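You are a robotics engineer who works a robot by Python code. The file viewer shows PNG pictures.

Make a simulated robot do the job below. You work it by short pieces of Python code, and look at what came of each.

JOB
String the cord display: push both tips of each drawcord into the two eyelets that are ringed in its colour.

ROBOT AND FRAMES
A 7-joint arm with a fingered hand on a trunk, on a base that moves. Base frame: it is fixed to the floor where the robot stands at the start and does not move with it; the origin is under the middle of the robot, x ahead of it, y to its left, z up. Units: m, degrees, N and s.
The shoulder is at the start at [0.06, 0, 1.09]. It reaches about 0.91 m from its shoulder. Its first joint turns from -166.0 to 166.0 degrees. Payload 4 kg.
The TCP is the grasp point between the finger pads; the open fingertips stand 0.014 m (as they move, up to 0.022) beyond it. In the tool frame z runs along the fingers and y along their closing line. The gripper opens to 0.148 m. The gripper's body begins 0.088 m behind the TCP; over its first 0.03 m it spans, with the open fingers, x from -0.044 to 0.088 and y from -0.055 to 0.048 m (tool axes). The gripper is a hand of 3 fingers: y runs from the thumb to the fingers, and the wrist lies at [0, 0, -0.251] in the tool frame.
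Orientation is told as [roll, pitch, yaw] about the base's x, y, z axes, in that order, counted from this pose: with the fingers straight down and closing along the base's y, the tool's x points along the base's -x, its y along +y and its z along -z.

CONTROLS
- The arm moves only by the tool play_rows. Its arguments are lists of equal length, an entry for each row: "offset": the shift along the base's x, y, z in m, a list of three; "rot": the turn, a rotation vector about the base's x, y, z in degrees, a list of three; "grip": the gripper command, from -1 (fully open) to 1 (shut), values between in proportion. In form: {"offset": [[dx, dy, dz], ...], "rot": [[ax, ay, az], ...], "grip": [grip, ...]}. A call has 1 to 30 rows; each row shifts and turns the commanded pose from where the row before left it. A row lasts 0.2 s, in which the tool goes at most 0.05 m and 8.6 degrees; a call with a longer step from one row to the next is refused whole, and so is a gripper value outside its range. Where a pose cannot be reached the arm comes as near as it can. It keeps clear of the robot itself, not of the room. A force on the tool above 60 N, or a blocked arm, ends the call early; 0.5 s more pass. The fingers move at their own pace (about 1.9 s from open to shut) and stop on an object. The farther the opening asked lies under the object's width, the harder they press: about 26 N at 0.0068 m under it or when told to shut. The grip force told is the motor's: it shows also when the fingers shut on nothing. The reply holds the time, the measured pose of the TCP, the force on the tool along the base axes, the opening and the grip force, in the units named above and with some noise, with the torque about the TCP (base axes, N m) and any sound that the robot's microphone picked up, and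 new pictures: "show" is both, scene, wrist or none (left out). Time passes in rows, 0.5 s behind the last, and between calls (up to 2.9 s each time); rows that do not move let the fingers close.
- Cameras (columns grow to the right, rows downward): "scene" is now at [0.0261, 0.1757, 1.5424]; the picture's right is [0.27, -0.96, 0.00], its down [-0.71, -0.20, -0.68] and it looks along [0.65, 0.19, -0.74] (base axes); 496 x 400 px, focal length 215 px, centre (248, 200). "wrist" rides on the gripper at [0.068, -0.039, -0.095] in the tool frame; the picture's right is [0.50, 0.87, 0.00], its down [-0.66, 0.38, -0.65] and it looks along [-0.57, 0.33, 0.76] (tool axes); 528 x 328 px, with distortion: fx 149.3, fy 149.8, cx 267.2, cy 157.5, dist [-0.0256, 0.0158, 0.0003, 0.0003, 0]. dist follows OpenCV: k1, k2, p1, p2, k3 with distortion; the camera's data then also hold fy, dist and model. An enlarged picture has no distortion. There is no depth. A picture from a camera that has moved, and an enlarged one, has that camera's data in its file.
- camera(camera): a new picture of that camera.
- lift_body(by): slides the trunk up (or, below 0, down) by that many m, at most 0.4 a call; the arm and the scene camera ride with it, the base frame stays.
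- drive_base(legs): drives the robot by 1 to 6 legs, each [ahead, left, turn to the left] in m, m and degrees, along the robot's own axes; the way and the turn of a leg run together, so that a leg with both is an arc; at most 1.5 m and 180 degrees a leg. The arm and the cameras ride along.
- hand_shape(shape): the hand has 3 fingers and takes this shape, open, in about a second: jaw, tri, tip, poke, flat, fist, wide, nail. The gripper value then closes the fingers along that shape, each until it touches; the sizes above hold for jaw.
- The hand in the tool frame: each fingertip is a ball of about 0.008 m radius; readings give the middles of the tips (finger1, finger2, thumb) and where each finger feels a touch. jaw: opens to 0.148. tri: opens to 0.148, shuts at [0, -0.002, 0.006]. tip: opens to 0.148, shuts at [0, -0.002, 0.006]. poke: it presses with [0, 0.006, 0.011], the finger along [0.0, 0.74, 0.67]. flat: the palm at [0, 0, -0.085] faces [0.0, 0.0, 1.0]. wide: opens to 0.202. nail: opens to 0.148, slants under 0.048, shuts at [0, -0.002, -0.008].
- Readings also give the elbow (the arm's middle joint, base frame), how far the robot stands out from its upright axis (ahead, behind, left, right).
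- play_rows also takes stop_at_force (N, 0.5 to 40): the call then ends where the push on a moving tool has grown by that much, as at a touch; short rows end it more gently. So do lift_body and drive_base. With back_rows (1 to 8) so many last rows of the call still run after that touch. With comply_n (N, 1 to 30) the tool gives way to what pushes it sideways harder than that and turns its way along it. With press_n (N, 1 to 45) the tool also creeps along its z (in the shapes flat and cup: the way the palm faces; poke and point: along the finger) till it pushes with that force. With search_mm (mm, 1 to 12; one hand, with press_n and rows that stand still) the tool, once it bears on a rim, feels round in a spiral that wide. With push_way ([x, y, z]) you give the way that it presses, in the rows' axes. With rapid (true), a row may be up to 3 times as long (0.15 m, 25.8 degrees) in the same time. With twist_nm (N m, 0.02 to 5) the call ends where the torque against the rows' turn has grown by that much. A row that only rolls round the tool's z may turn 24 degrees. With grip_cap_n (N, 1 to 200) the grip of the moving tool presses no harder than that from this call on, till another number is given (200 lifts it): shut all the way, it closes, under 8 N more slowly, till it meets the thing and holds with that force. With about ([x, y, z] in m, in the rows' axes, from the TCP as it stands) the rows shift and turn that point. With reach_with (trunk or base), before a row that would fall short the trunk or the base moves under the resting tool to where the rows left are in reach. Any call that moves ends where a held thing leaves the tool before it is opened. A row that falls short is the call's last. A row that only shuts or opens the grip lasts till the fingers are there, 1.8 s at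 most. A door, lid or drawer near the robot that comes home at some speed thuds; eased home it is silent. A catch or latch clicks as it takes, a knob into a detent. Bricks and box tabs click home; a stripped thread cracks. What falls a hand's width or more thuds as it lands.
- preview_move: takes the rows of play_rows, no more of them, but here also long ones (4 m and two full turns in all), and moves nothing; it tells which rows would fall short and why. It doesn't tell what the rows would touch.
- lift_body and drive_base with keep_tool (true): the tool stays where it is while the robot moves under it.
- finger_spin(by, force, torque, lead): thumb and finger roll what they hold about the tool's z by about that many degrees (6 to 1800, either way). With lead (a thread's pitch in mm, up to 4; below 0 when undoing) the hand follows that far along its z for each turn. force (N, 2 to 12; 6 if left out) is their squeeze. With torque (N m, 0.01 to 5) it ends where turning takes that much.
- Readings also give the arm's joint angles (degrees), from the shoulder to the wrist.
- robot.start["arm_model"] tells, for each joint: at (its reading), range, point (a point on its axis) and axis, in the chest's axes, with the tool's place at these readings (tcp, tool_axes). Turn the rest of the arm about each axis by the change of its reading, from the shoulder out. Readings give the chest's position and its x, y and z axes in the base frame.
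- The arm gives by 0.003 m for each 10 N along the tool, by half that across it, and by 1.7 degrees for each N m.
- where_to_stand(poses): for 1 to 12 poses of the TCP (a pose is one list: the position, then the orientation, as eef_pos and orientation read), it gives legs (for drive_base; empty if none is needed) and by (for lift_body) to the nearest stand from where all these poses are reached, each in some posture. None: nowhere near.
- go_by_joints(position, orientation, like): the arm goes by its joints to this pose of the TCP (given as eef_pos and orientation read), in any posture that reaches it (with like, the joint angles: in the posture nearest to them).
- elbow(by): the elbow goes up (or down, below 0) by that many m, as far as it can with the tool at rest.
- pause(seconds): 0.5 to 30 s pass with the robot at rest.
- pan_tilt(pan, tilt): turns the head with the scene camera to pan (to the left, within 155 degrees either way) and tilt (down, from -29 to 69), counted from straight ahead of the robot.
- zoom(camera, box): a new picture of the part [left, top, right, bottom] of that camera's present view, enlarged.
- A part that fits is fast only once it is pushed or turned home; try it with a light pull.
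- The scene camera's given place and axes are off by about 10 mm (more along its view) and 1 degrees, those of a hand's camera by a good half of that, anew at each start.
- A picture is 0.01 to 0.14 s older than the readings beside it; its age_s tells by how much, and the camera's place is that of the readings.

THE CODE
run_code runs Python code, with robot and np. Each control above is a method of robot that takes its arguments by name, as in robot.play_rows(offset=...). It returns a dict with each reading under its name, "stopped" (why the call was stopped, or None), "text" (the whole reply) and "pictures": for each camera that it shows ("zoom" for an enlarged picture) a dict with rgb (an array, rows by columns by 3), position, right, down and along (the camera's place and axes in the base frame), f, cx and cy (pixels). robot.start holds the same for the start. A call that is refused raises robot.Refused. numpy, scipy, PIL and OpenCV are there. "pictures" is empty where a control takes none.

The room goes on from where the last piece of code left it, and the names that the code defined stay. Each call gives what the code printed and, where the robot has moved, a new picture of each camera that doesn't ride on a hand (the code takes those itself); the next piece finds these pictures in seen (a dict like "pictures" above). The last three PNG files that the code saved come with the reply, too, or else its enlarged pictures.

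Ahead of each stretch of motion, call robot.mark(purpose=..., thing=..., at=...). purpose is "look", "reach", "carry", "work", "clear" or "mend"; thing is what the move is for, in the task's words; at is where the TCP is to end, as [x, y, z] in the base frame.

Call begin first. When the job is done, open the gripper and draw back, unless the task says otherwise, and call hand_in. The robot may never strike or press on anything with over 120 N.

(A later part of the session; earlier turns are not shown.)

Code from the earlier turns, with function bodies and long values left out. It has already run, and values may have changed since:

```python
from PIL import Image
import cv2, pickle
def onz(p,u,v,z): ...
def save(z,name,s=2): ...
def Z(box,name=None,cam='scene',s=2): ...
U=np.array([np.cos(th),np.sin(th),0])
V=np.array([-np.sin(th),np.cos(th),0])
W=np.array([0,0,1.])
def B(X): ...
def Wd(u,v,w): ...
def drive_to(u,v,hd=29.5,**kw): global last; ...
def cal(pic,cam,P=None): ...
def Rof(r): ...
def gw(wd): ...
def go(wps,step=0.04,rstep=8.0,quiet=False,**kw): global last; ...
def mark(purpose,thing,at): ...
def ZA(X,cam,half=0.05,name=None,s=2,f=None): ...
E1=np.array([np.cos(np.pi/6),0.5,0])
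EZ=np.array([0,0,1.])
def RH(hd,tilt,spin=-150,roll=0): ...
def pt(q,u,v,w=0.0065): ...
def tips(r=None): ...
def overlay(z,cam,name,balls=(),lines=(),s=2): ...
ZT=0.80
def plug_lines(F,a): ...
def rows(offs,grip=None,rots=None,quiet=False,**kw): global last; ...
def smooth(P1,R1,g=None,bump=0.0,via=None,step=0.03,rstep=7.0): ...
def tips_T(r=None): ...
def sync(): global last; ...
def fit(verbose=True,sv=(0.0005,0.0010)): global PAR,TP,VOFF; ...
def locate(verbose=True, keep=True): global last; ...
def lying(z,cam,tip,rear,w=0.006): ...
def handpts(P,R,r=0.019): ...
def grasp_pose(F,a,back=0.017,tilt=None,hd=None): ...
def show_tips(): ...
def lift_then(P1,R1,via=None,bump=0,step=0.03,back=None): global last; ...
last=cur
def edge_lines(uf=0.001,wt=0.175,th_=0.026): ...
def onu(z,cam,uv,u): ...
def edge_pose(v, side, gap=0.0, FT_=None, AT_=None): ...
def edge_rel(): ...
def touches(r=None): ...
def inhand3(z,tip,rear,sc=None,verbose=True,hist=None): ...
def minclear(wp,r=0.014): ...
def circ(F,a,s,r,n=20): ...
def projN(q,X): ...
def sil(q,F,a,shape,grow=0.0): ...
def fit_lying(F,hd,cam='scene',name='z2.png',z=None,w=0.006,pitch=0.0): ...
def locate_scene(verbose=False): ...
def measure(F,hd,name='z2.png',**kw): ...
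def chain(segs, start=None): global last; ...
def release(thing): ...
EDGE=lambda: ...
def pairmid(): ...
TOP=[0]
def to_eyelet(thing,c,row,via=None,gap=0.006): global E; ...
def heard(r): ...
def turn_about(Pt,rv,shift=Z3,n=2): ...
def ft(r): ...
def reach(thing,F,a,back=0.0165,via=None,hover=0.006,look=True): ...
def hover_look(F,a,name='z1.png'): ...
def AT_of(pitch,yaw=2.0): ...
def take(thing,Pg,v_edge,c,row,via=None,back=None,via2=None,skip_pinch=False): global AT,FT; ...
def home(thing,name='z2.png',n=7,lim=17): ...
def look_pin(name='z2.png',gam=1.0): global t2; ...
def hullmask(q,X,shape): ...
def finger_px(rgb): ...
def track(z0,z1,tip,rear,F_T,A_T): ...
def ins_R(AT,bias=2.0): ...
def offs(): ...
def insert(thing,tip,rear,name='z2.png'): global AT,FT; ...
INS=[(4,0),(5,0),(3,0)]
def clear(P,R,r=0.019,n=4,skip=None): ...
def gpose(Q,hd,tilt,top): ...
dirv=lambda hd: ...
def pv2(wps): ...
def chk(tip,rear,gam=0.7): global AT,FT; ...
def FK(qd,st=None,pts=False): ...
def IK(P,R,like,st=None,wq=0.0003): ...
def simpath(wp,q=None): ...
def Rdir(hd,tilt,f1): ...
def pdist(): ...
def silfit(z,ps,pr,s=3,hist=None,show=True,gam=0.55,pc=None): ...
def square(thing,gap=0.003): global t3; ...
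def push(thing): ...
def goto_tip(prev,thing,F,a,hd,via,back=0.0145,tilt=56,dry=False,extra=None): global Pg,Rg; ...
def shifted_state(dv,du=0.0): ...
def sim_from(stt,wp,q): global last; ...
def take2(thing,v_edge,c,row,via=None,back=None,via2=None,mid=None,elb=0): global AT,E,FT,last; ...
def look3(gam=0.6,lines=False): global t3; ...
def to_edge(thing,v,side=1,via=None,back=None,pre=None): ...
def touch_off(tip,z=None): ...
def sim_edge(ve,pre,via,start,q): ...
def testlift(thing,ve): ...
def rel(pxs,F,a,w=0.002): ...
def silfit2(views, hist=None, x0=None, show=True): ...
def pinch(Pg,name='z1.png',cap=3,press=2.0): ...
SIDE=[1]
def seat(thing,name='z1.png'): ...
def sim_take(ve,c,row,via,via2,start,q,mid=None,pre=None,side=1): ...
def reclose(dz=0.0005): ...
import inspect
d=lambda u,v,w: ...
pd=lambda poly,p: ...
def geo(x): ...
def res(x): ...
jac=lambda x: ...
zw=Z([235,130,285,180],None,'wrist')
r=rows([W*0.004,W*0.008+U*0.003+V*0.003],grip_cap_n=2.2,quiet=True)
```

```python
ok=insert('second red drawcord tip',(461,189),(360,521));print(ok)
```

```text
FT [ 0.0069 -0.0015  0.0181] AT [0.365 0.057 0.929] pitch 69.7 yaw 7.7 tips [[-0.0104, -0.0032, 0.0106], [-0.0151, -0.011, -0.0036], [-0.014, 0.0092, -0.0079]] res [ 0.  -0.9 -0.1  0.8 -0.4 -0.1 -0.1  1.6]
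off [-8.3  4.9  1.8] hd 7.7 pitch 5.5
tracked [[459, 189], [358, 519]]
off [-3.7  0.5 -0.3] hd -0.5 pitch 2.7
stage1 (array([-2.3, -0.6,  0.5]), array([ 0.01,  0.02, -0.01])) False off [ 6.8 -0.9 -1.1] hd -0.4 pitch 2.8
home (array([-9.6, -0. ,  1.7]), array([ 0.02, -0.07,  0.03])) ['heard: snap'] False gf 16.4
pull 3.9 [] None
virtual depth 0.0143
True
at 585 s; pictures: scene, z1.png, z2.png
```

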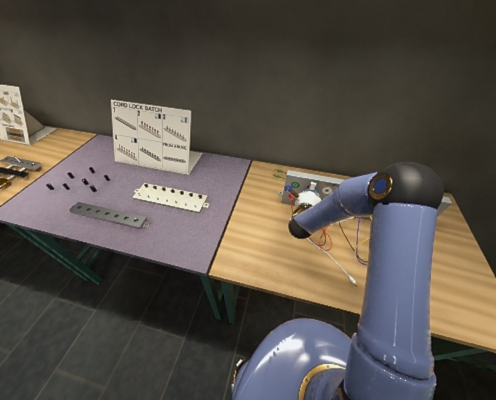

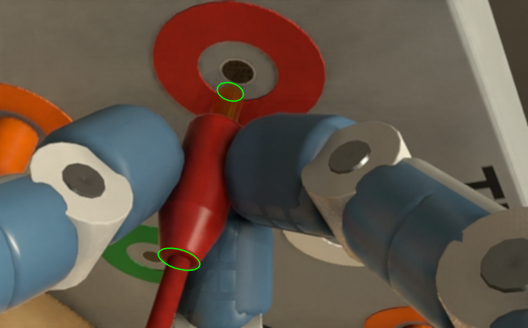

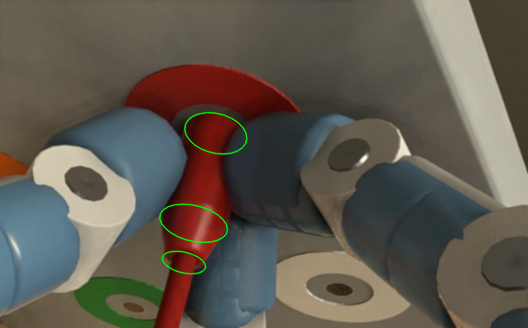

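```python
INS.append((1,1))
q=cal(zw,'wrist');print([B(onz(q,x/3,y/3,0.8)).round(3) for x,y in((1311,10),(1245,560),(1206,975))])
def hp(pm,hd_,tl,r):
    # TCP pose that puts the middle of the lower fingertip pair at pm
    R=RH(hd_,tl);return pm-R@(-0.5*r*E1+0.0062*EZ),R
def pair(P,R,r): return B(P+R@(r*np.array([0,-1.,0])+0.0062*EZ)),B(P+R@(r*np.array([-E1[0],E1[1],0])+0.0062*EZ))
stt,dd=shifted_state(0.33,0.013)
P0=np.array(last['eef_pos']);Rr=Rof(last)
back=[(P0-U*0.04+W*0.014,None,None),(P0-U*0.08+W*0.03,None,None),(P0-U*0.11+W*0.04,None,None)]
q0=simpath(back)[-1];print(q0)
S0=(back[-1][0]+dd,Rr)
Ph,Rh=hp(Wd(0.170,0.332,0.03),-38,56,0.034)
wp=chain([(Ph,Rh,None,dict(via=Wd(0.05,0.46,0.14),step=0.04))],start=S0)
qs=sim_from(stt,wp,q0);print(qs[::2],qs[-1]);print(pair(Ph,Rh,0.034),clear(Ph,Rh,0.034))
keys=[(0.154,0.334,-40,56),(0.06,0.42,-30,54),(-0.08,0.46,5,52),(-0.22,0.47,50,50),(-0.33,0.45,80,50),(-0.345,0.35,90,54),(-0.32,0.25,95,56)]
wd_=chain([(*hp(Wd(u,v,0.017),h,t,0.013),None,dict(step=0.03)) for u,v,h,t in keys],start=(Ph,Rh))
qd=sim_from(stt,wd_,qs[-1]);print(qd[::2],qd[-1])
```

```text
[array([-0.386, -0.1  ,  0.   ]), array([-0.386, -0.064,  0.   ]), array([-0.387, -0.037,  0.   ])]
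[ -0.  36.  27. 139.  34. -74.  39.]
[[  1.  37.  26. 132.  36. -69.  37.]
 [  3.  43.  24. 117.  41. -60.  30.]
 [  3.  50.  22. 102.  49. -52.  22.]
 [  3.  59.  20.  83.  60. -45.  10.]
 [  4.  71.  21.  60.  75. -42.  -9.]] [  4.  80.  24.  42.  84. -43. -23.]
(array([0.18812807, 0.35520287, 0.03      ]), array([0.15187193, 0.30879713, 0.03      ])) {'f2pip': 0.063, 'palm': 0.069, 'f2dip': 0.09, 'wrist': 0.109}
[[   4.   79.   23.   46.   82.  -44.  -18.]
 [   3.   74.   20.   60.   77.  -44.   -7.]
 [   3.   67.   19.   75.   69.  -44.    5.]
 [   2.   62.   20.   87.   63.  -46.   13.]
 [   7.   55.   21.  104.   44.  -44.   24.]
 [  13.   52.   24.  117.   25.  -45.   30.]
 [  20.   50.   27.  127.    8.  -45.   33.]
 [  30.   49.   29.  132.  -11.  -42.   33.]
 [  40.   49.   31.  135.  -31.  -36.   34.]
 [  51.   51.   36.  136.  -53.  -26.   38.]
 [  65.   57.   45.  136.  -89.  -14.   56.]
 [  60.   49.   34.  135. -118.  -27.   75.]
 [  56.   47.   26.  134. -132.  -36.   78.]
 [  56.   48.   19.  126. -143.  -48.   81.]
 [  57.   50.   15.  116. -152.  -59.   81.]
 [  57.   54.   13.  104. -156.  -69.   83.]
 [  57.   60.   11.   91. -159.  -79.   84.]] [  57.   60.   11.   91. -159.  -79.   84.]
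at 585 s; pictures: none, as the robot has not moved
```

```python
rel_=release('second red drawcord tip');go(rel_+[(P0-U*0.08+W*0.03,None,None),(P0-U*0.11+W*0.04,None,None)],quiet=True)
mark('reach','green drawcord tip',Wd(0.17,0.335,0.03))
r=drive_to(-0.688,0.355,hd=29.6);print(r['stopped'],r['robot x, y, heading'],B([*r['robot x, y, heading'][:2],0.8]),B(r['eef_pos']),r['joint angles'])
zs=Z([290,140,440,261],None);save(zs,'z3.png',2)
```

```text
None [-0.0491, 0.4323, 29.6] [-0.68711262  0.34521549  0.        ] [-0.11738781  0.43589592  0.1671    ] [-0.6, 34.9, 26.7, 138.5, 34.5, -73.0, 39.1]
at 590 s; pictures: scene, z3.png
```

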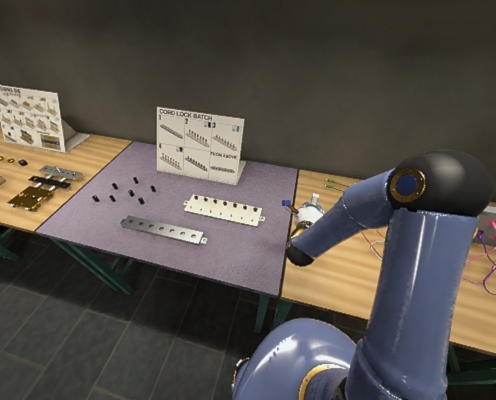

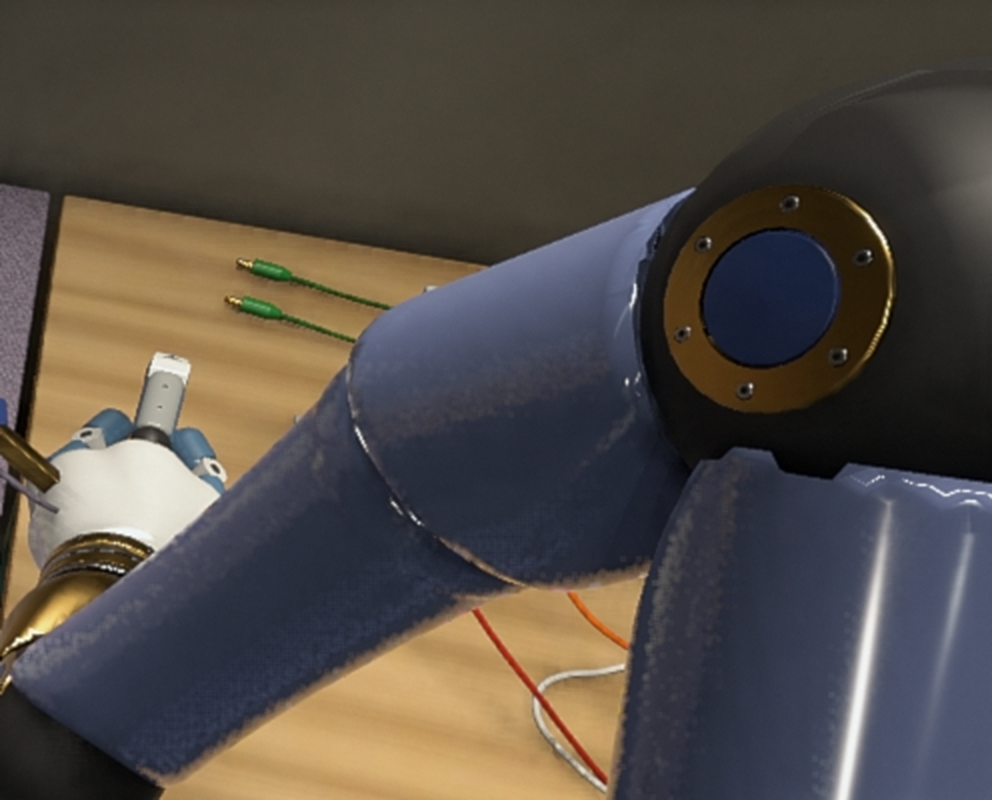

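```python
zg=Z([318,172,358,204],None);save(zg,'z1.png',2)
zw=Z([150,60,400,300],None,'wrist');save(zw,'z3.png',2)
Ph,Rh=hp(Wd(0.170,0.332,0.03),-33,56,0.034)
wp=chain([(Ph,Rh,gw(0.052),dict(via=Wd(0.05,0.45,0.14),step=0.04))])
print(pv2(wp+[(Ph-W*0.021,None,None)]),simpath(wp+[(Ph-W*0.021,None,None)])[-1],sorted(minclear(wp,0.034),key=lambda x:x[1])[:3])
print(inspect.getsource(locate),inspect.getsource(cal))
```

```text
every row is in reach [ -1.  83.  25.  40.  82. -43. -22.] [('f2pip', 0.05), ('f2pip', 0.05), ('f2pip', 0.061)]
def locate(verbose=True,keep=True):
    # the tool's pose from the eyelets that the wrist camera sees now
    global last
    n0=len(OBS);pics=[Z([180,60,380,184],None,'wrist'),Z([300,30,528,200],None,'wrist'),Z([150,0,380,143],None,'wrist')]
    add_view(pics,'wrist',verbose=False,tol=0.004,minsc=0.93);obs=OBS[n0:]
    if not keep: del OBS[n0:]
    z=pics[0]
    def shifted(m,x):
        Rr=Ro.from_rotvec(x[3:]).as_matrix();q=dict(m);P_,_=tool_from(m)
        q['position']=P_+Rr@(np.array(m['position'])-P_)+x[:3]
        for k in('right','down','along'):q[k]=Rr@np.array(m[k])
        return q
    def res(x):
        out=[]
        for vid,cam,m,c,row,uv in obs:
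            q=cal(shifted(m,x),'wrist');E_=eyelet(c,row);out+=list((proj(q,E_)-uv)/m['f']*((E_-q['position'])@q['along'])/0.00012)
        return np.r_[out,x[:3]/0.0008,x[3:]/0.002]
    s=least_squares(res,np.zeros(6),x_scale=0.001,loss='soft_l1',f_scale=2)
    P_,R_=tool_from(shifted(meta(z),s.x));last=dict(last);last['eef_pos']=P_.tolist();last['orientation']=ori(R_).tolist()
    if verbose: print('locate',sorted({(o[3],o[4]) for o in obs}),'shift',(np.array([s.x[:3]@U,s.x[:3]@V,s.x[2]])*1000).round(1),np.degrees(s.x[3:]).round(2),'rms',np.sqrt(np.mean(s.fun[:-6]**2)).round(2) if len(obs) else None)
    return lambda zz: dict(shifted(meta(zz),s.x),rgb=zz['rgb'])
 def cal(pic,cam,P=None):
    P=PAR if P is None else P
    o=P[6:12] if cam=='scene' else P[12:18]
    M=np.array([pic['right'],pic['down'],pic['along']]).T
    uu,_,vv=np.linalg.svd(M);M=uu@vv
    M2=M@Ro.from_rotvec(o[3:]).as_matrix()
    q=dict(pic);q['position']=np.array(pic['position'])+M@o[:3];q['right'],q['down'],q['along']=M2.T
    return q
at 590 s; pictures: scene, z1.png, z3.png
```

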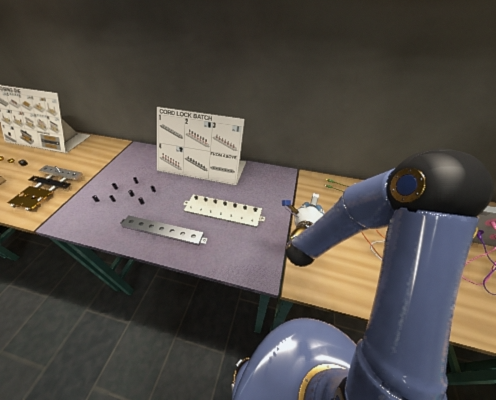

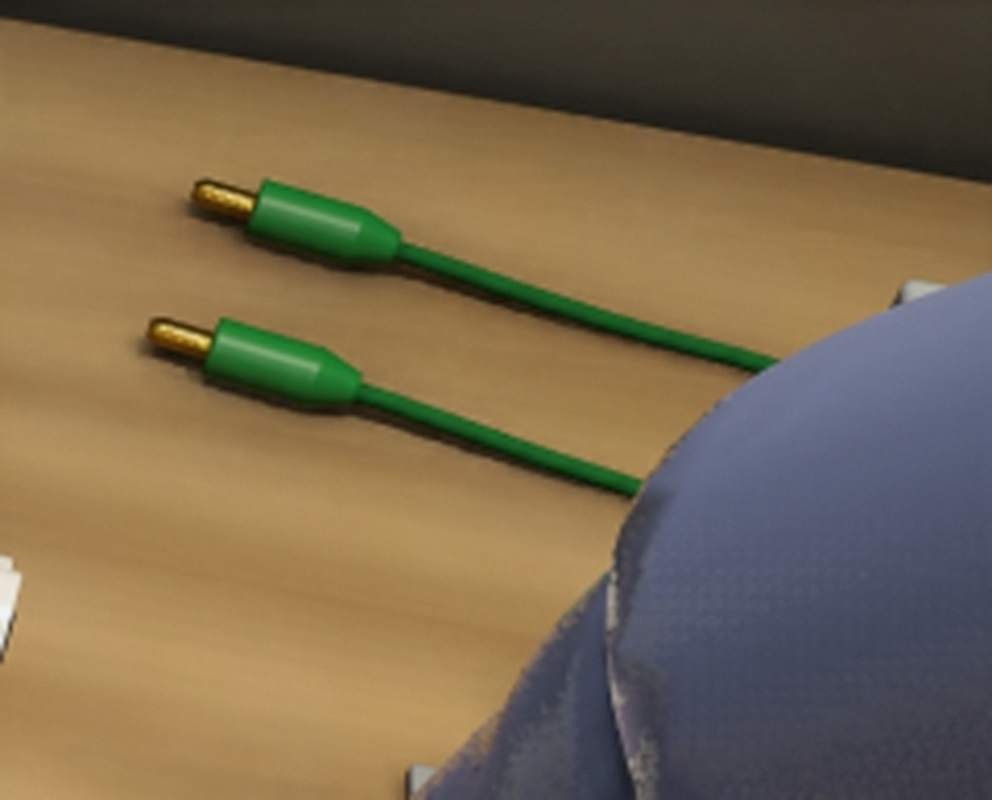

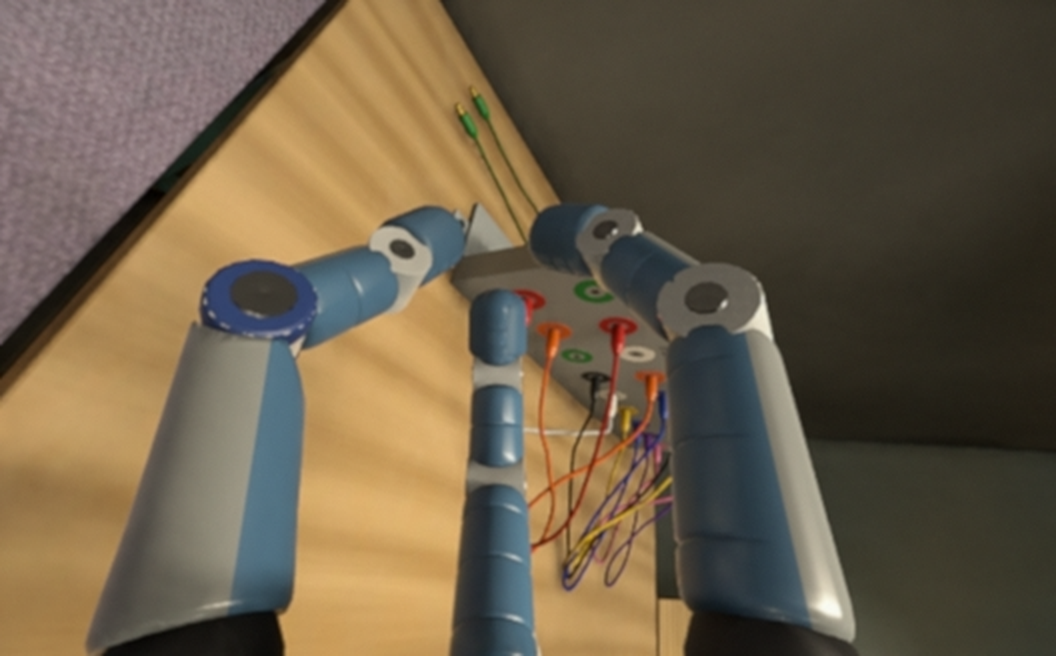

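```python
Fg,ag,hg=lying(zg,'scene',(163,332),(360,389));Fg2,ag2,hg2=lying(zg,'scene',(207,195),(400,249))
mark('reach','green drawcord tip',Ph-W*0.02)
r=go(wp,rstep=8);sync();print([B(t).round(4) for t in tips()])
zw=Z([195,85,355,235],None,'wrist');overlay(zw,'wrist','z1.png',lines=plug_lines(Fg,ag)+plug_lines(Fg2,ag2),s=2)
zs=ZA(Fg,'scene',0.07,None);overlay(zs,'scene','z3.png',lines=plug_lines(Fg,ag),s=2);
```

```text
F [0.1716 0.3484 0.006 ] hd 80.4 len 0.0377
F [0.2144 0.3405 0.006 ] hd 80.6 len 0.0378
t 592.2 B [0.1744 0.3302 0.0475] ori [  36.7   45.6 -136.2] F [-0.8, 0.6, -0.3] T [0.02, 0.0, -0.02] w 0.053 gf 0.0 stop None
    fingertips: [[0.0293, 0.0168, 0.0053], [-0.0295, 0.0173, 0.0068], [0.0003, -0.0342, 0.0057]]
    joint angles: [-1.2, 80.1, 25.0, 41.9, 83.2, -44.3, -23.4]
    joints allow a turn about the tool's z of: [200.0, -150.0]
[array([0.1933, 0.3161, 0.072 ]), array([0.1542, 0.3058, 0.0292]), array([0.186 , 0.3561, 0.0298])]
at 592 s; pictures: scene, z1.png, z3.png
```

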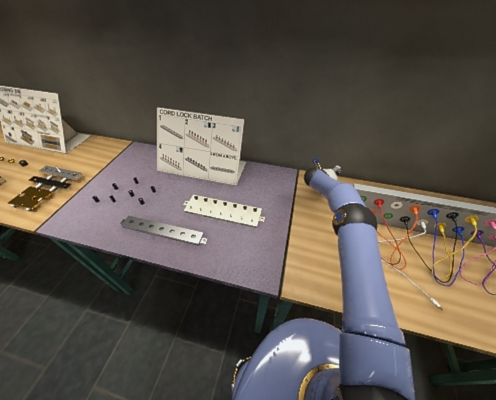

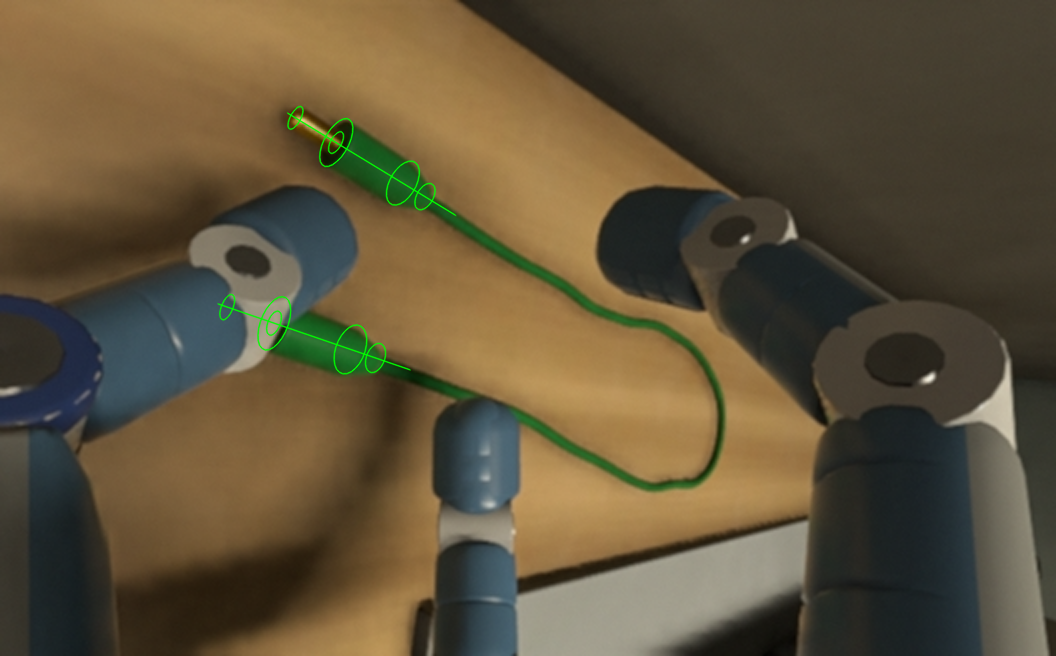

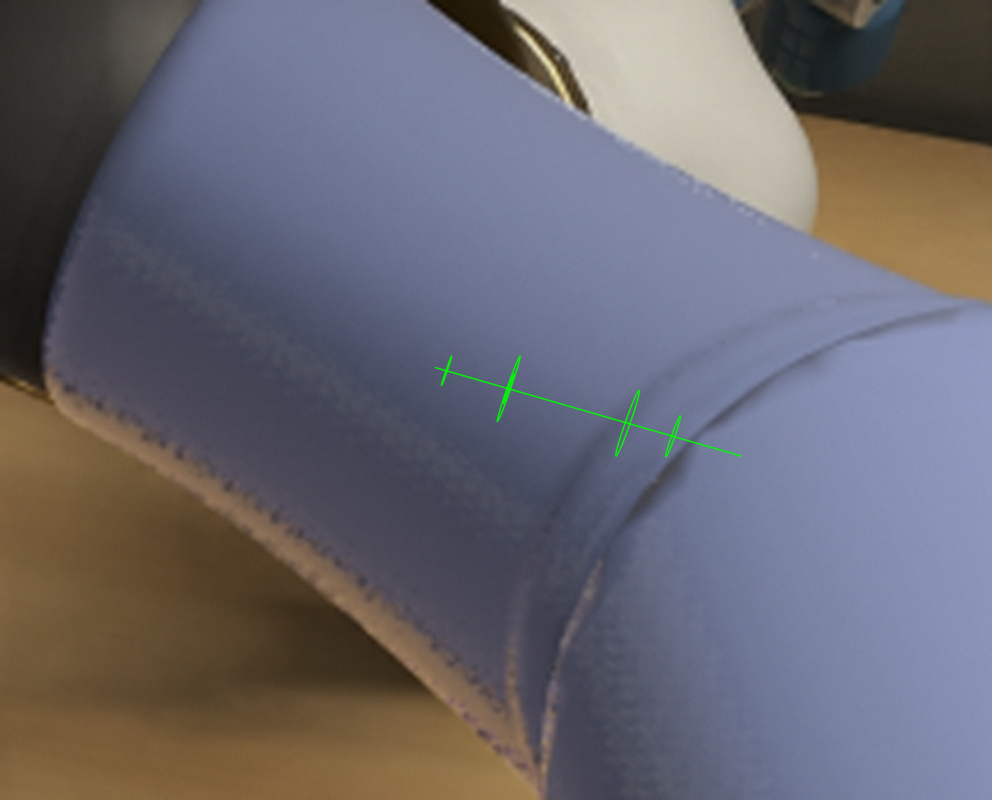

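```python
q=cal(zw,'wrist');cp=[(376,358),(450,392),(530,422),(600,465),(650,486),(695,482),(718,450),(721,410),(705,360),(660,327),(610,316),(540,272),(470,230),(425,197)]
CPTS=np.array([B(pt(q,x,y,0.002 if 0<i<13 else 0.006)) for i,(x,y) in enumerate(cp)]);print(CPTS[:,:2].round(3).tolist(),np.linalg.norm(np.diff(CPTS,axis=0),axis=1).sum())
r=rows([-W*0.011+U*0.0005,-W*0.006],quiet=True);r=rows([-W*0.0015]*2,stop_at_force=2.5,quiet=True);print(r['stopped'],r['wrist_force'],touches());sync();print([B(t).round(4) for t in tips()])
mark('work','green drawcord tip',hp(Wd(0.1415,0.338,0.0095),-33,56,0.024)[0])
hz=B(pairmid())[2]+(0.001 if r['stopped'] else 0)
wp=[]
for (u,v),rr in zip([(0.179,0.3565),(0.172,0.357),(0.165,0.357),(0.158,0.356),(0.152,0.355)],[0.034,0.0305,0.0305,0.027,0.0235]):
    pm=Wd(u,v,hz)-dirv(57)*0.866*rr;wp.append((*hp(pm,-33,56,rr),gw(2*(rr-0.008))))
r=go(wp+[(None,None,None)]);sync();print([B(t).round(4) for t in tips()])
zw=Z([215,105,335,215],None,'wrist');zz=zw.copy();zz['rgb']=(255*(zw['rgb']/255.)**0.7).astype(np.uint8);save(zz,'z1.png',2)
```

```text
[[0.167, 0.32], [0.16, 0.29], [0.152, 0.253], [0.138, 0.208], [0.128, 0.169], [0.128, 0.127], [0.143, 0.106], [0.162, 0.108], [0.185, 0.131], [0.194, 0.176], [0.193, 0.214], [0.201, 0.258], [0.206, 0.291], [0.21, 0.312]] 0.4600676750877351
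None [-0.1, -0.6, 0.4] [None, None, None]
[array([0.1947, 0.3188, 0.0523]), array([0.1556, 0.3085, 0.0095]), array([0.1873, 0.3589, 0.0101])]
t 595.5 B [0.1404 0.334  0.0229] ori [  36.8   45.7 -136.1] F [0.3, 0.3, 0.3] T [-0.01, -0.02, -0.02] w 0.0259 gf 0.1 stop None
    fingertips: [[0.0059, 0.0024, -0.0012], [-0.0067, 0.0028, -0.0005], [-0.0007, -0.0126, 0.0009]]
    touch: [-, -, [-0.0049, -0.0103, 0.0034]]
    joint angles: [-0.8, 75.4, 21.0, 57.0, 75.7, -44.2, -7.8]
    joints allow a turn about the tool's z of: [220.0, -160.0]
[array([0.1429, 0.3343, 0.0282]), array([0.1347, 0.3317, 0.019 ]), array([0.1434, 0.3455, 0.0161])]
at 596 s; pictures: scene, z1.png
```

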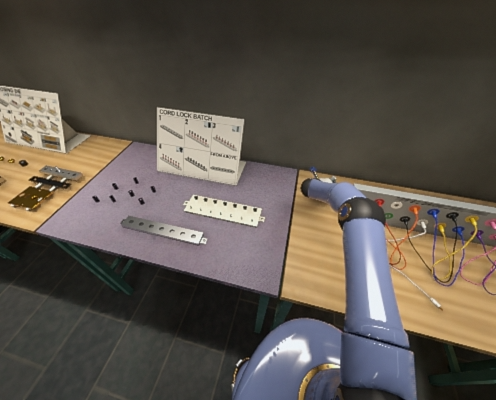

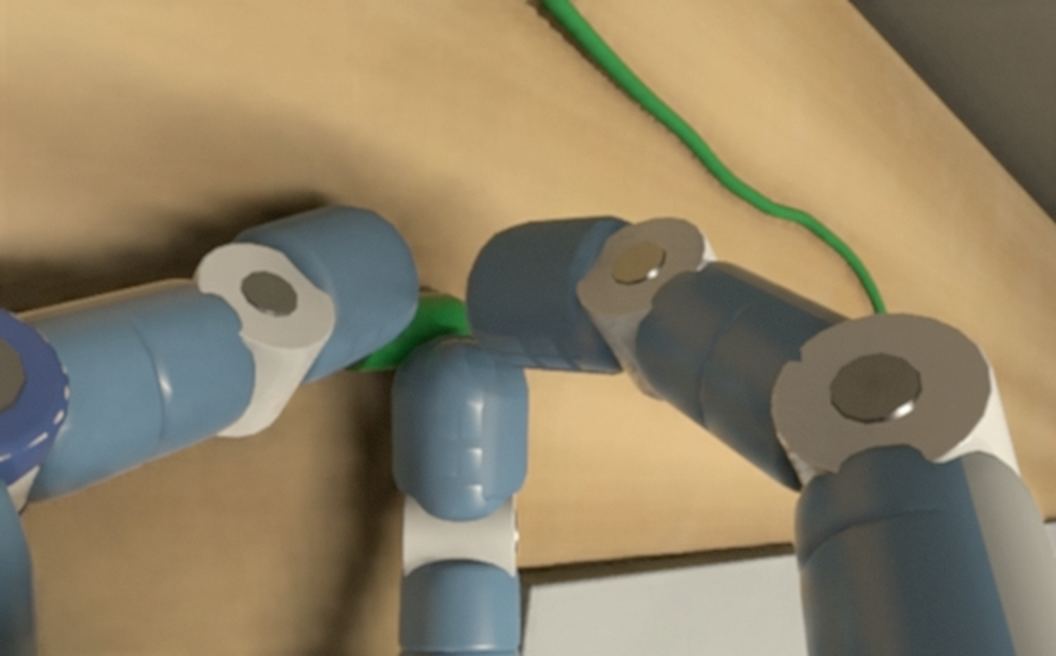

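```python
print(last['text'])
zw=Z([235,140,290,190],None,'wrist');zz=zw.copy();zz['rgb']=(255*(zw['rgb']/255.)**0.55).astype(np.uint8);save(zz,'z1.png',2)
zw2=Z([160,60,400,260],None,'wrist');save(zw2,'z3.png',2)
print([B(np.array(last['eef_pos'])+Rof(last)@t).round(4) for t in touches() if t is not None])
```

```text
t: 595.5
eef_pos: [0.6672, 0.8469, 0.8229]
orientation: [36.8, 45.7, -136.1]
wrist_force: [0.3, 0.3, 0.3]
torque: [-0.01, -0.02, -0.02]
grip_width: 0.0259
grip_force: 0.1
shape: tip
fingertips: [[0.0059, 0.0024, -0.0012], [-0.0067, 0.0028, -0.0005], [-0.0007, -0.0126, 0.0009]]
touch: [-, -, [-0.0049, -0.0103, 0.0034]]
joint angles: [-0.8, 75.4, 21.0, 57.0, 75.7, -44.2, -7.8]
elbow: [0.2802, 0.649, 1.1378]
joints allow a turn about the tool's z of: [220.0, -160.0]
trunk travel left (down, up): [-0.52, 0.07]
robot x, y, heading: [-0.0489, 0.4319, 29.6]
stands out: [0.848, 0.337, 0.341, 0.309]
chest position: [-0.0529, 0.4374, 1.0867]
chest axes: [[0.8694, 0.4942, -0.0001], [-0.4942, 0.8694, -0.0001], [0.0001, 0.0001, 1.0]]
head pan, tilt: [15.9, 47.4]
[array([0.1418, 0.3417, 0.0126])]
at 596 s; pictures: z1.png, z3.png
```

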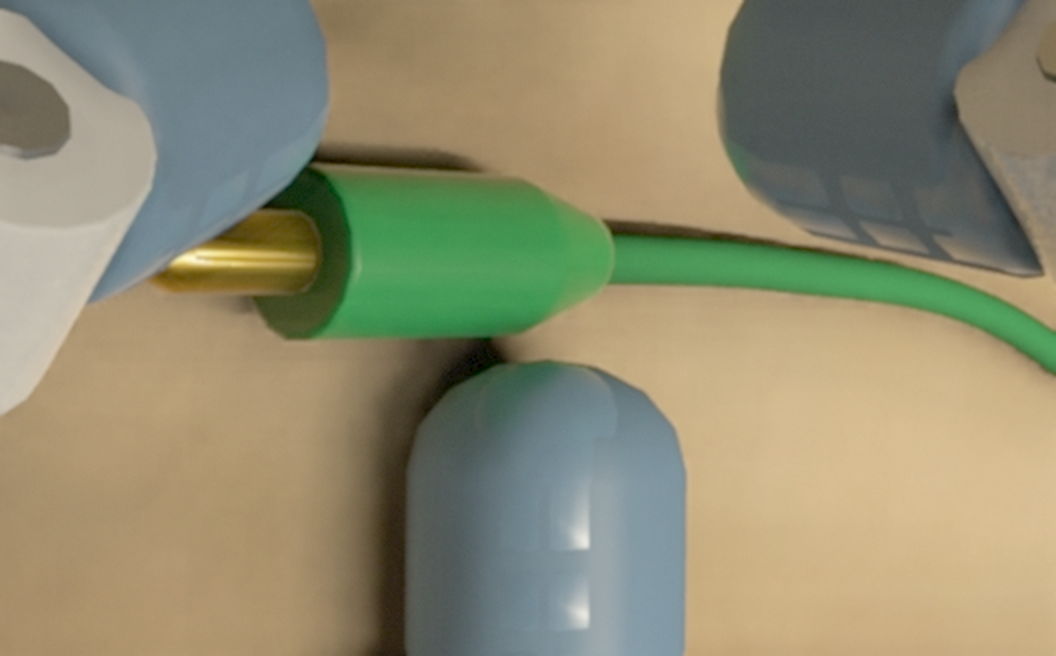

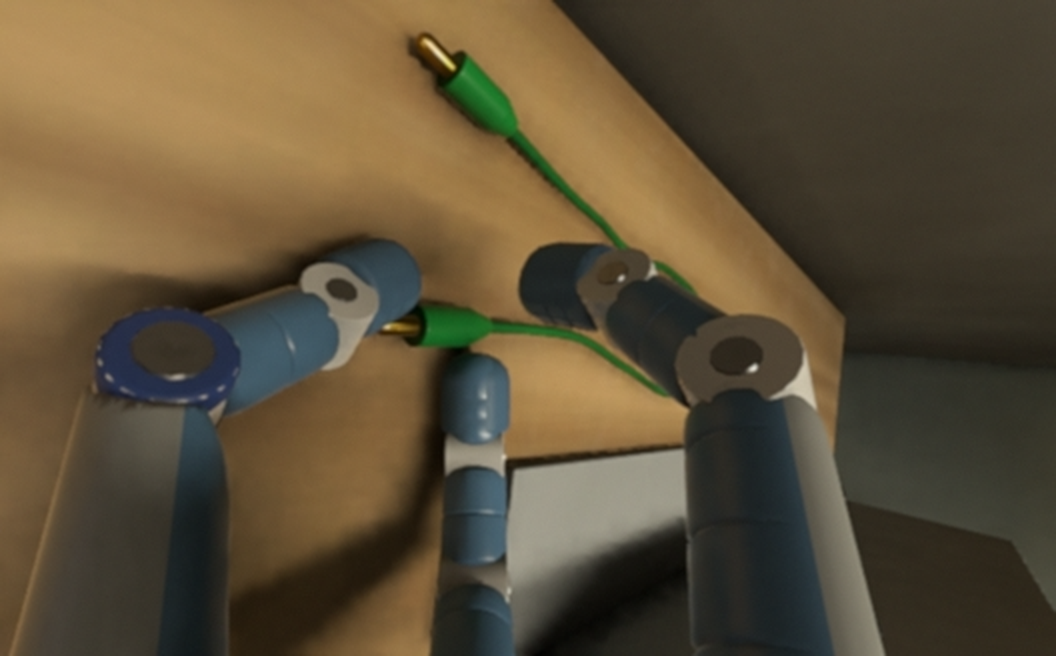

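```python
q=cal(zw,'wrist');Fg=pt(q,298,252,0.006);Rr_=pt(q,590,258,0.006);ag=(Fg-Rr_)/np.linalg.norm(Fg-Rr_);hg=np.degrees(np.arctan2(ag@V,ag@U));print(B(Fg),B(Rr_),hg,np.linalg.norm(Fg-Rr_))
overlay(zz,'wrist','z1.png',lines=plug_lines(Fg,ag),balls=[(Wd(*p),0.008) for p in pair(np.array(last['eef_pos']),Rof(last),0.0235)])
print(pair(np.array(last['eef_pos']),Rof(last),0.0235))
q2=cal(zw2,'wrist');print([B(pt(q2,x,y,w)).round(3) for x,y,w in((510,463,0),(685,447,0),(585,337,0.002),(668,394,0.002))])
```

```text
[0.14251603 0.34078694 0.006     ] [0.14597052 0.31241399 0.006     ] 96.94175980006467 0.02858247079514067
(array([0.15017994, 0.35275589, 0.00908539]), array([0.1280083 , 0.31862137, 0.00914126]))
[array([0.1  , 0.284, 0.   ]), array([0.099, 0.117, 0.   ]), array([0.15 , 0.248, 0.002]), array([0.13 , 0.156, 0.002])]
at 596 s; pictures: z1.png
```

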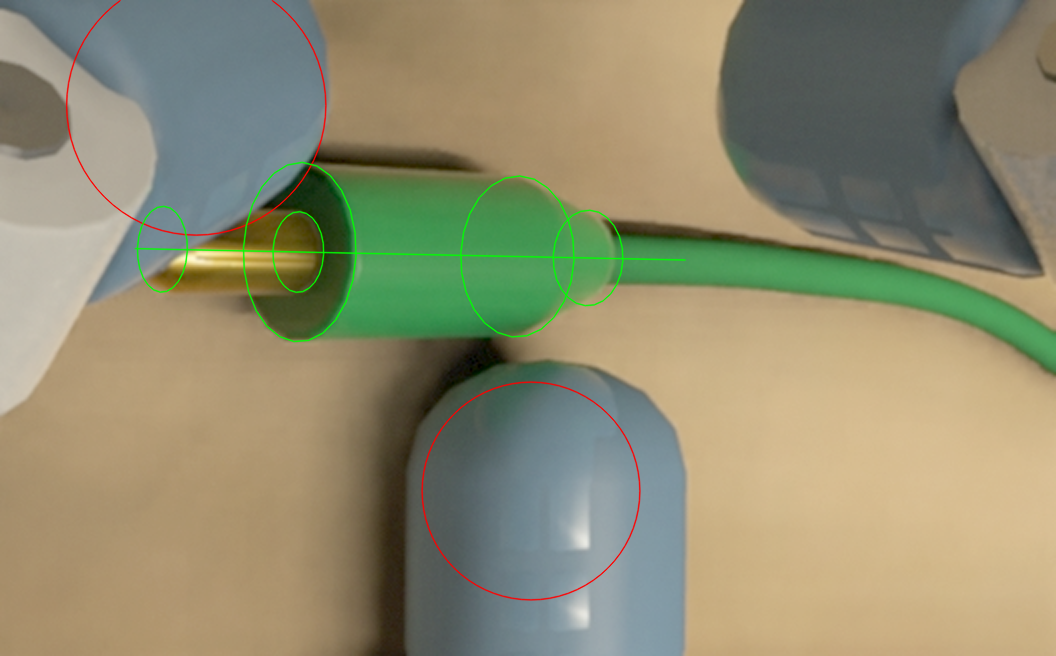

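```python
Q=Fg-0.0102*ag;Q[2]=ZT+0.009
for h_,t_ in((-45,56),(-50,56),(-54,56),(-58,56),(-54,59)):
    P_,R_=hp(Q,h_,t_,0.016);wp=smooth(P_,R_);print(h_,t_,B(P_-0.251*R_[:,2]).round(3),pv2(wp)[:260],simpath(wp)[-1])
```

```text
-45 56 [-0.004  0.478  0.159] every row is in reach [ -5.  85.  24.  37.  86. -55. -17.]
-50 56 [0.01  0.491 0.159] every row is in reach [-11.  96.  28.  12.  91. -61. -29.]
-54 56 [0.021 0.5   0.159] would fall short: row 3 (row 3: the arm is stretched; short by 0.001 m and 4.0 degrees; no clear posture reaches the last pose from here; it does with the base 0.1 m ahead and 0.0 to the left; it does with the tool turned by [19.0 [ -7.  87.  25.  31.  90. -64. -17.]
-58 56 [0.033 0.508 0.159] would fall short: row 4 (row 4: the arm is stretched; short by 0.002 m and 6.0 degrees; no clear posture reaches the last pose from here; it does with the base 0.1 m ahead and 0.0 to the left; it does with the tool turned by [20.0 [-29. 111.  30. -32.  88. -71. -48.]
-54 59 [0.017 0.506 0.148] would fall short: row 4 (row 4: the arm is stretched; short by 0.002 m and 4.0 degrees; the last pose is in reach with the trunk moved by -0.1 m; with reach_with the robot looks for a place from which the rows are in reach) [ -2.  76.  19.  59.  84. -64.   2.]
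at 596 s; pictures: scene
```

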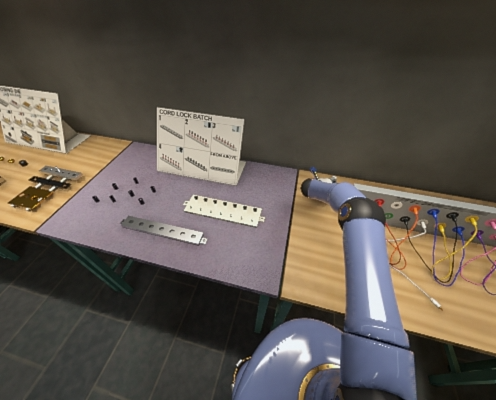

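```python
Pg,Rg=grasp_pose(Fg,ag,0.0102,hd=-47,tilt=56);mark('reach','green drawcord tip',Pg)
wp=smooth(Pg+W*0.005,Rg,gw(0.027),via=(np.array(last['eef_pos'])+Pg)/2+W*0.004+U*0.002,rstep=5);print(pv2(wp+[(Pg-W*0.002,None,None)]))
r=go(wp,quiet=True);sync();show_tips();TOP[0]=0
print(pinch(Pg,press=2.3));print(touches(),last['joint angles'])
```

```text
every row is in reach
   tips [[0.1569, 0.3189, 0.0357], [0.13, 0.3191, 0.0097], [0.1571, 0.3447, 0.0101]]
t 1.8 f0 0.1 pinch dist 0.0233 h 0.0108 [True, True] top touch False gf 2.6 w 0.016 Fz -0.3 None
   tips [[0.1498, 0.3221, 0.0258], [0.1351, 0.3219, 0.0113], [0.1524, 0.3375, 0.0103]]
True
[None, array([-0.0099,  0.001 ,  0.0066]), array([-0.006 , -0.0104,  0.0048])] [-6.4, 87.0, 25.3, 31.8, 87.6, -57.4, -19.1]
at 600 s; pictures: scene, z1.png
```

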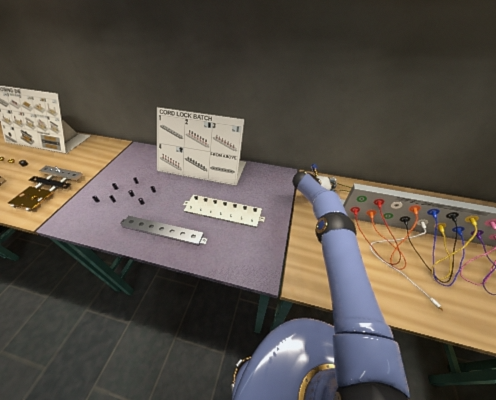

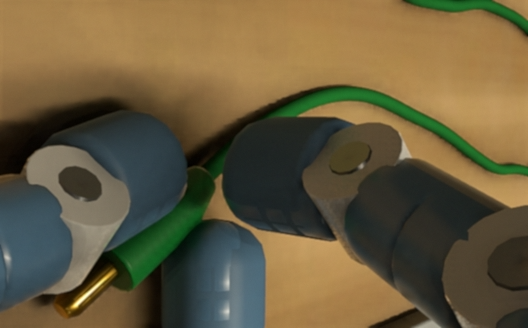

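```python
def resample(P,n):
    s=np.r_[0,np.cumsum(np.linalg.norm(np.diff(P,axis=0),axis=1))];t=np.linspace(0,s[-1],n);return np.c_[np.interp(t,s,P[:,0]),np.interp(t,s,P[:,1])],s[-1]
BOX=[(0.0,0.10,-0.3,0.289),(0.044,0.071,0.2,0.313)]
def ropesim(X,path,mp=4.0,EI=3e-6,step=0.004,L=None):
    X=X.copy();n=len(X);l=np.linalg.norm(np.diff(X,axis=0),axis=1).mean() if L is None else L/(n-1)
    f=np.ones(n)*0.047*l;f[-3:]=mp*0.005/3;kb=np.ones(n-2)*EI/l**3;kb[-2:]*=300
    D2=np.diff(np.eye(n),2,axis=0);KB=np.kron(D2.T@(kb[:,None]*D2),np.eye(2));out=[X.copy()]
    pp,Lp=resample(np.vstack([X[0],path]),2);pp,_=resample(np.vstack([X[0],path]),int(Lp/step)+2)
    for p in pp[1:]:
        X0=X.copy();dx=np.ones(n)*step
        for it in range(25):
            wv=np.repeat(f/np.maximum(dx,2e-5),2);H=KB+np.diag(wv);g=KB@X.ravel()+wv*(X-X0).ravel()
            dd=np.diff(X,axis=0);ln=np.linalg.norm(dd,axis=1);t=dd/ln[:,None];J=np.zeros((n-1,2*n));i=np.arange(n-1)
            for k in range(2): J[i,2*i+k]=-t[:,k];J[i,2*i+2+k]=t[:,k]
            ks=2e3;H=H+ks*J.T@J;g=g+ks*J.T@(ln-l)
            T_=np.maximum(ks*(ln-l),0).clip(0,0.2)/l
            for j in range(n-1):
                M=T_[j]*(np.eye(2)-np.outer(t[j],t[j]));H[2*j:2*j+4,2*j:2*j+4]+=np.block([[M,-M],[-M,M]])
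            H[0,0]+=1e3;H[1,1]+=1e3;g[:2]+=1e3*(X[0]-p)
            for a0,a1,b0,b1 in BOX:
                c=np.c_[np.clip(X[:,0],a0+0.004,a1-0.004),np.clip(X[:,1],b0,b1-0.004)];e=X-c;de=np.linalg.norm(e,axis=1)+1e-9
                for j in np.where(de<0.008)[0]:
                    nn=e[j]/de[j];H[2*j:2*j+2,2*j:2*j+2]+=30*np.outer(nn,nn);g[2*j:2*j+2]+=30*(de[j]-0.008)*nn
            X=X-np.linalg.solve(H,g).reshape(-1,2);dx=np.linalg.norm(X-X0,axis=1)
        out.append(X.copy())
    return out
def draw(runs,name):
    ims=[]
    for out in runs:
        im=np.full((520,380,3),255,np.uint8);px=lambda P:np.round(np.c_[(0.52-P[:,1])*720,(0.28-P[:,0])*720]).astype(np.int32)
        for a0,a1,b0,b1 in BOX+[(-0.386,0.27,-0.3,0.485)]: cv2.rectangle(im,*map(tuple,px(np.array([[a0,b0],[a1,b1]])).tolist()),(0,0,0),1)
        for X in out[::25]: cv2.polylines(im,[px(X)],False,(170,170,170),1,cv2.LINE_AA)
        cv2.polylines(im,[px(out[-1])],False,(0,140,0),2,cv2.LINE_AA);ims.append(im)
        e=out[-1][-1]-out[-1][-3];print('plug2',out[-1][-1].round(3),round(np.degrees(np.arctan2(e[1],e[0]))))
    Image.fromarray(np.hstack(ims)).save(name)
C0=np.vstack([[0.144,0.330],[0.155,0.315],[0.16,0.29],CPTS[2:,:2],[0.2144,0.3405]]);X0,L0=resample(C0,42);print(L0)
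pA=np.array([(0.07,0.41),(-0.05,0.445),(-0.2,0.45),(-0.33,0.44),(-0.35,0.40),(-0.34,0.30)])
pB=np.array([(0.07,0.41),(-0.05,0.445),(-0.2,0.45),(-0.30,0.43),(-0.335,0.38),(-0.335,0.22)])
runs=[ropesim(X0,pA),ropesim(X0,pB),ropesim(X0,pB,mp=1.5)];draw(runs,'z3.png')
```

```text
0.5008711763387876
plug2 [0.142 0.34 ] -12
plug2 [0.138 0.34 ] -4
plug2 [0.13  0.336] -9
at 600 s; pictures: z3.png
```

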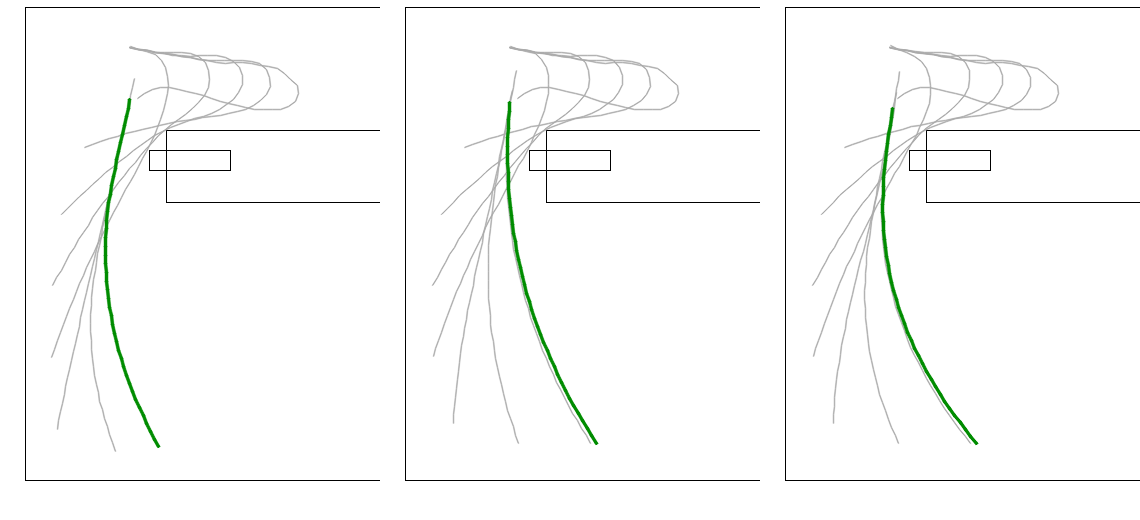

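```python
from scipy.interpolate import PchipInterpolator
def dragpath(keys,hw=0.0135,step=0.028):
    Rt=Rof(last);c=Rt.T@(pairmid()-np.array(last['eef_pos']));b=B(pairmid())
    K=np.array([(b[0],b[1],-47,56)]+keys,float);s=np.r_[0,np.cumsum(np.linalg.norm(np.diff(K[:,:2],axis=0),axis=1))];f=PchipInterpolator(s,K)
    ss=np.linspace(0,s[-1],400);Y=f(ss);cost=np.r_[0,np.cumsum(np.maximum(np.linalg.norm(np.diff(Y[:,:2],axis=0),axis=1)/step,np.hypot(*np.diff(Y[:,2:],axis=0).T)/7.5))]
    n=int(np.ceil(cost[-1]));out=[]
    for t in np.interp(np.linspace(0,cost[-1],n+1)[1:],cost,ss):
        u,v,h,tl=f(t);R=RH(h,tl);out.append((Wd(u,v,hw+0.0002*(56-tl))-R@c,R,None,0.049))
    return out,Y[::10,:2]
keysC=[(0.07,0.405,-35,56),(-0.05,0.445,-5,55),(-0.2,0.452,40,54),(-0.33,0.44,62,54),(-0.365,0.38,68,55),(-0.35,0.28,70,56),(-0.29,0.17,72,56)]
wd_,pC=dragpath(keysC);qd=simpath(wd_);print(len(wd_),qd[::2],qd[-1]);print(pv2(wd_[:30]))
runs=[ropesim(X0,pC[1:]),ropesim(X0,pC[1:],mp=2,EI=8e-6)];draw(runs,'z3.png')
for o in runs: e=o[-1][0]-o[-1][8];print('plug1',round(np.degrees(np.arctan2(e[1],e[0]))))
zs=Z([330,190,470,320],None);save(zs,'z1.png',2)
```

```text
30 [[  -6.   81.   24.   44.   85.  -57.  -11.]
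 [  -7.   72.   22.   66.   78.  -55.    2.]
 [  -6.   63.   20.   87.   65.  -52.   16.]
 [  -3.   57.   21.  105.   46.  -50.   28.]
 [   3.   52.   22.  121.   23.  -51.   36.]
 [  12.   51.   23.  130.    1.  -51.   38.]
 [  21.   50.   23.  136.  -22.  -49.   39.]
 [  29.   49.   22.  140.  -43.  -46.   39.]
 [  34.   49.   20.  145.  -59.  -45.   38.]
 [  39.   48.   16.  148.  -74.  -44.   38.]
 [  45.   48.    9.  146.  -95.  -45.   44.]
 [  47.   47.    3.  139. -112.  -51.   54.]
 [  48.   48.   -2.  130. -121.  -58.   61.]
 [  49.   51.   -4.  119. -127.  -65.   68.]
 [  49.   54.   -5.  106. -130.  -71.   74.]] [  49.   57.   -6.   99. -131.  -75.   78.]
would fall short: row 19 (row 19: joint 4 at its end (1 is at the shoulder); short by 0.028 m and 4.0 degrees; another posture of the arm reaches the last pose; with reach_with the robot looks for a place from which the rows are i
plug2 [0.126 0.344] -12
plug2 [0.12  0.342] -13
plug1 -127
plug1 -124
at 600 s; pictures: scene, z3.png, z1.png
```

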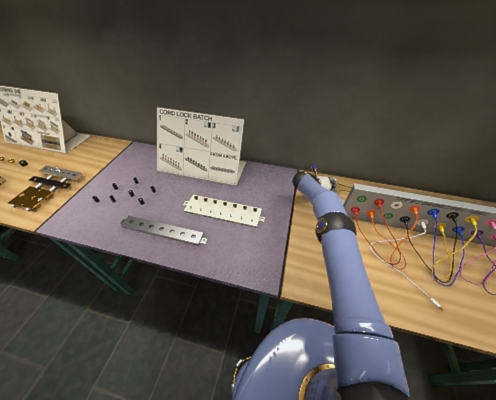

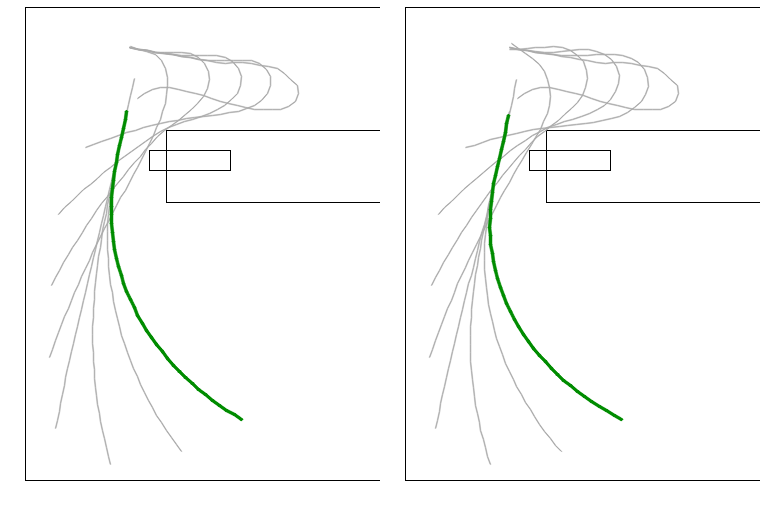

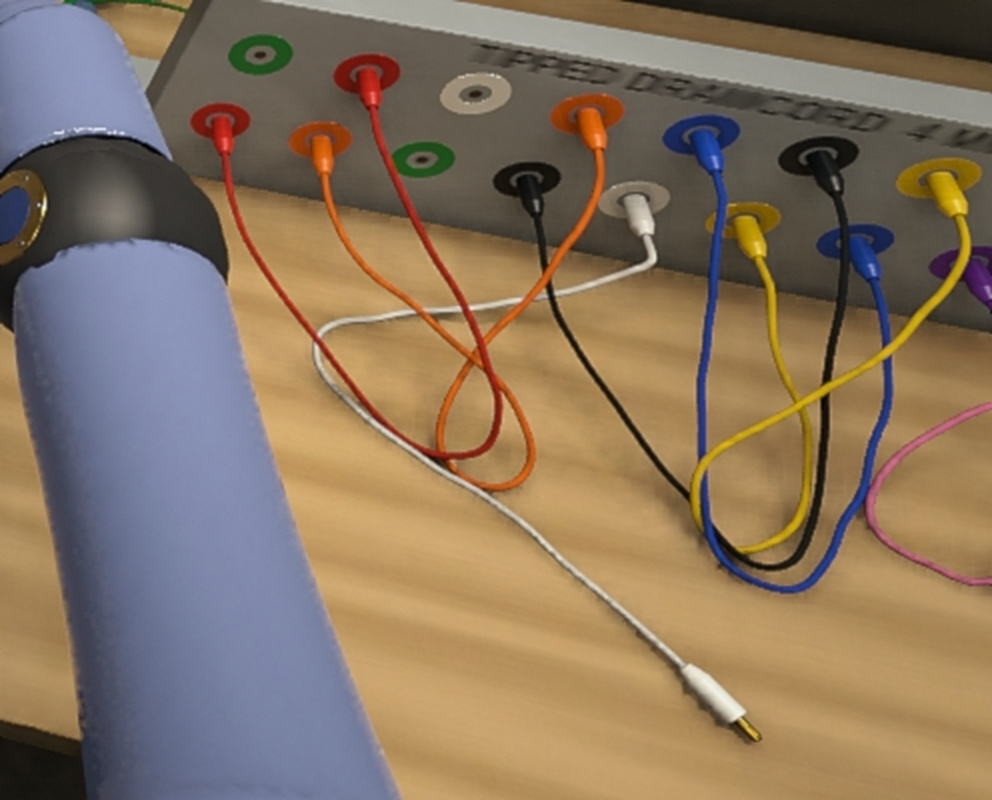

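```python
keysC=[(0.07,0.405,-35,56),(-0.05,0.445,0,55),(-0.2,0.452,52,53),(-0.32,0.44,80,50),(-0.355,0.38,82,51),(-0.34,0.28,76,55),(-0.28,0.16,70,56)]
wd_,pC=dragpath(keysC);qd=simpath(wd_);print(len(wd_),qd[::2],qd[-1],qd[:,5].max(),qd[:,3].max());print(pv2(wd_[:30]))
print(sorted(minclear(wd_,0.013),key=lambda x:x[1])[:3])
```

```text
32 [[  -6.   82.   24.   43.   85.  -57.  -12.]
 [  -7.   72.   22.   65.   78.  -55.    2.]
 [  -6.   64.   20.   86.   65.  -52.   15.]
 [  -3.   57.   21.  105.   45.  -49.   28.]
 [   4.   53.   22.  118.   22.  -49.   35.]
 [  13.   51.   24.  127.    0.  -48.   37.]
 [  22.   51.   25.  131.  -22.  -44.   38.]
 [  32.   51.   27.  132.  -46.  -37.   42.]
 [  41.   51.   31.  133.  -72.  -30.   51.]
 [  42.   49.   28.  134. -100.  -30.   64.]
 [  43.   46.   23.  138. -112.  -34.   66.]
 [  46.   45.   16.  137. -123.  -40.   67.]
 [  50.   47.   10.  131. -130.  -49.   69.]
 [  54.   49.    7.  123. -133.  -56.   72.]
 [  55.   52.    5.  114. -135.  -62.   76.]
 [  56.   55.    4.  103. -136.  -68.   81.]] [  56.   57.    3.   97. -136.  -71.   83.] -29.0 138.0
every row is in reach
[('f2pip', 0.068), ('f2pip', 0.078), ('f2dip', 0.087)]
at 600 s; pictures: scene
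```

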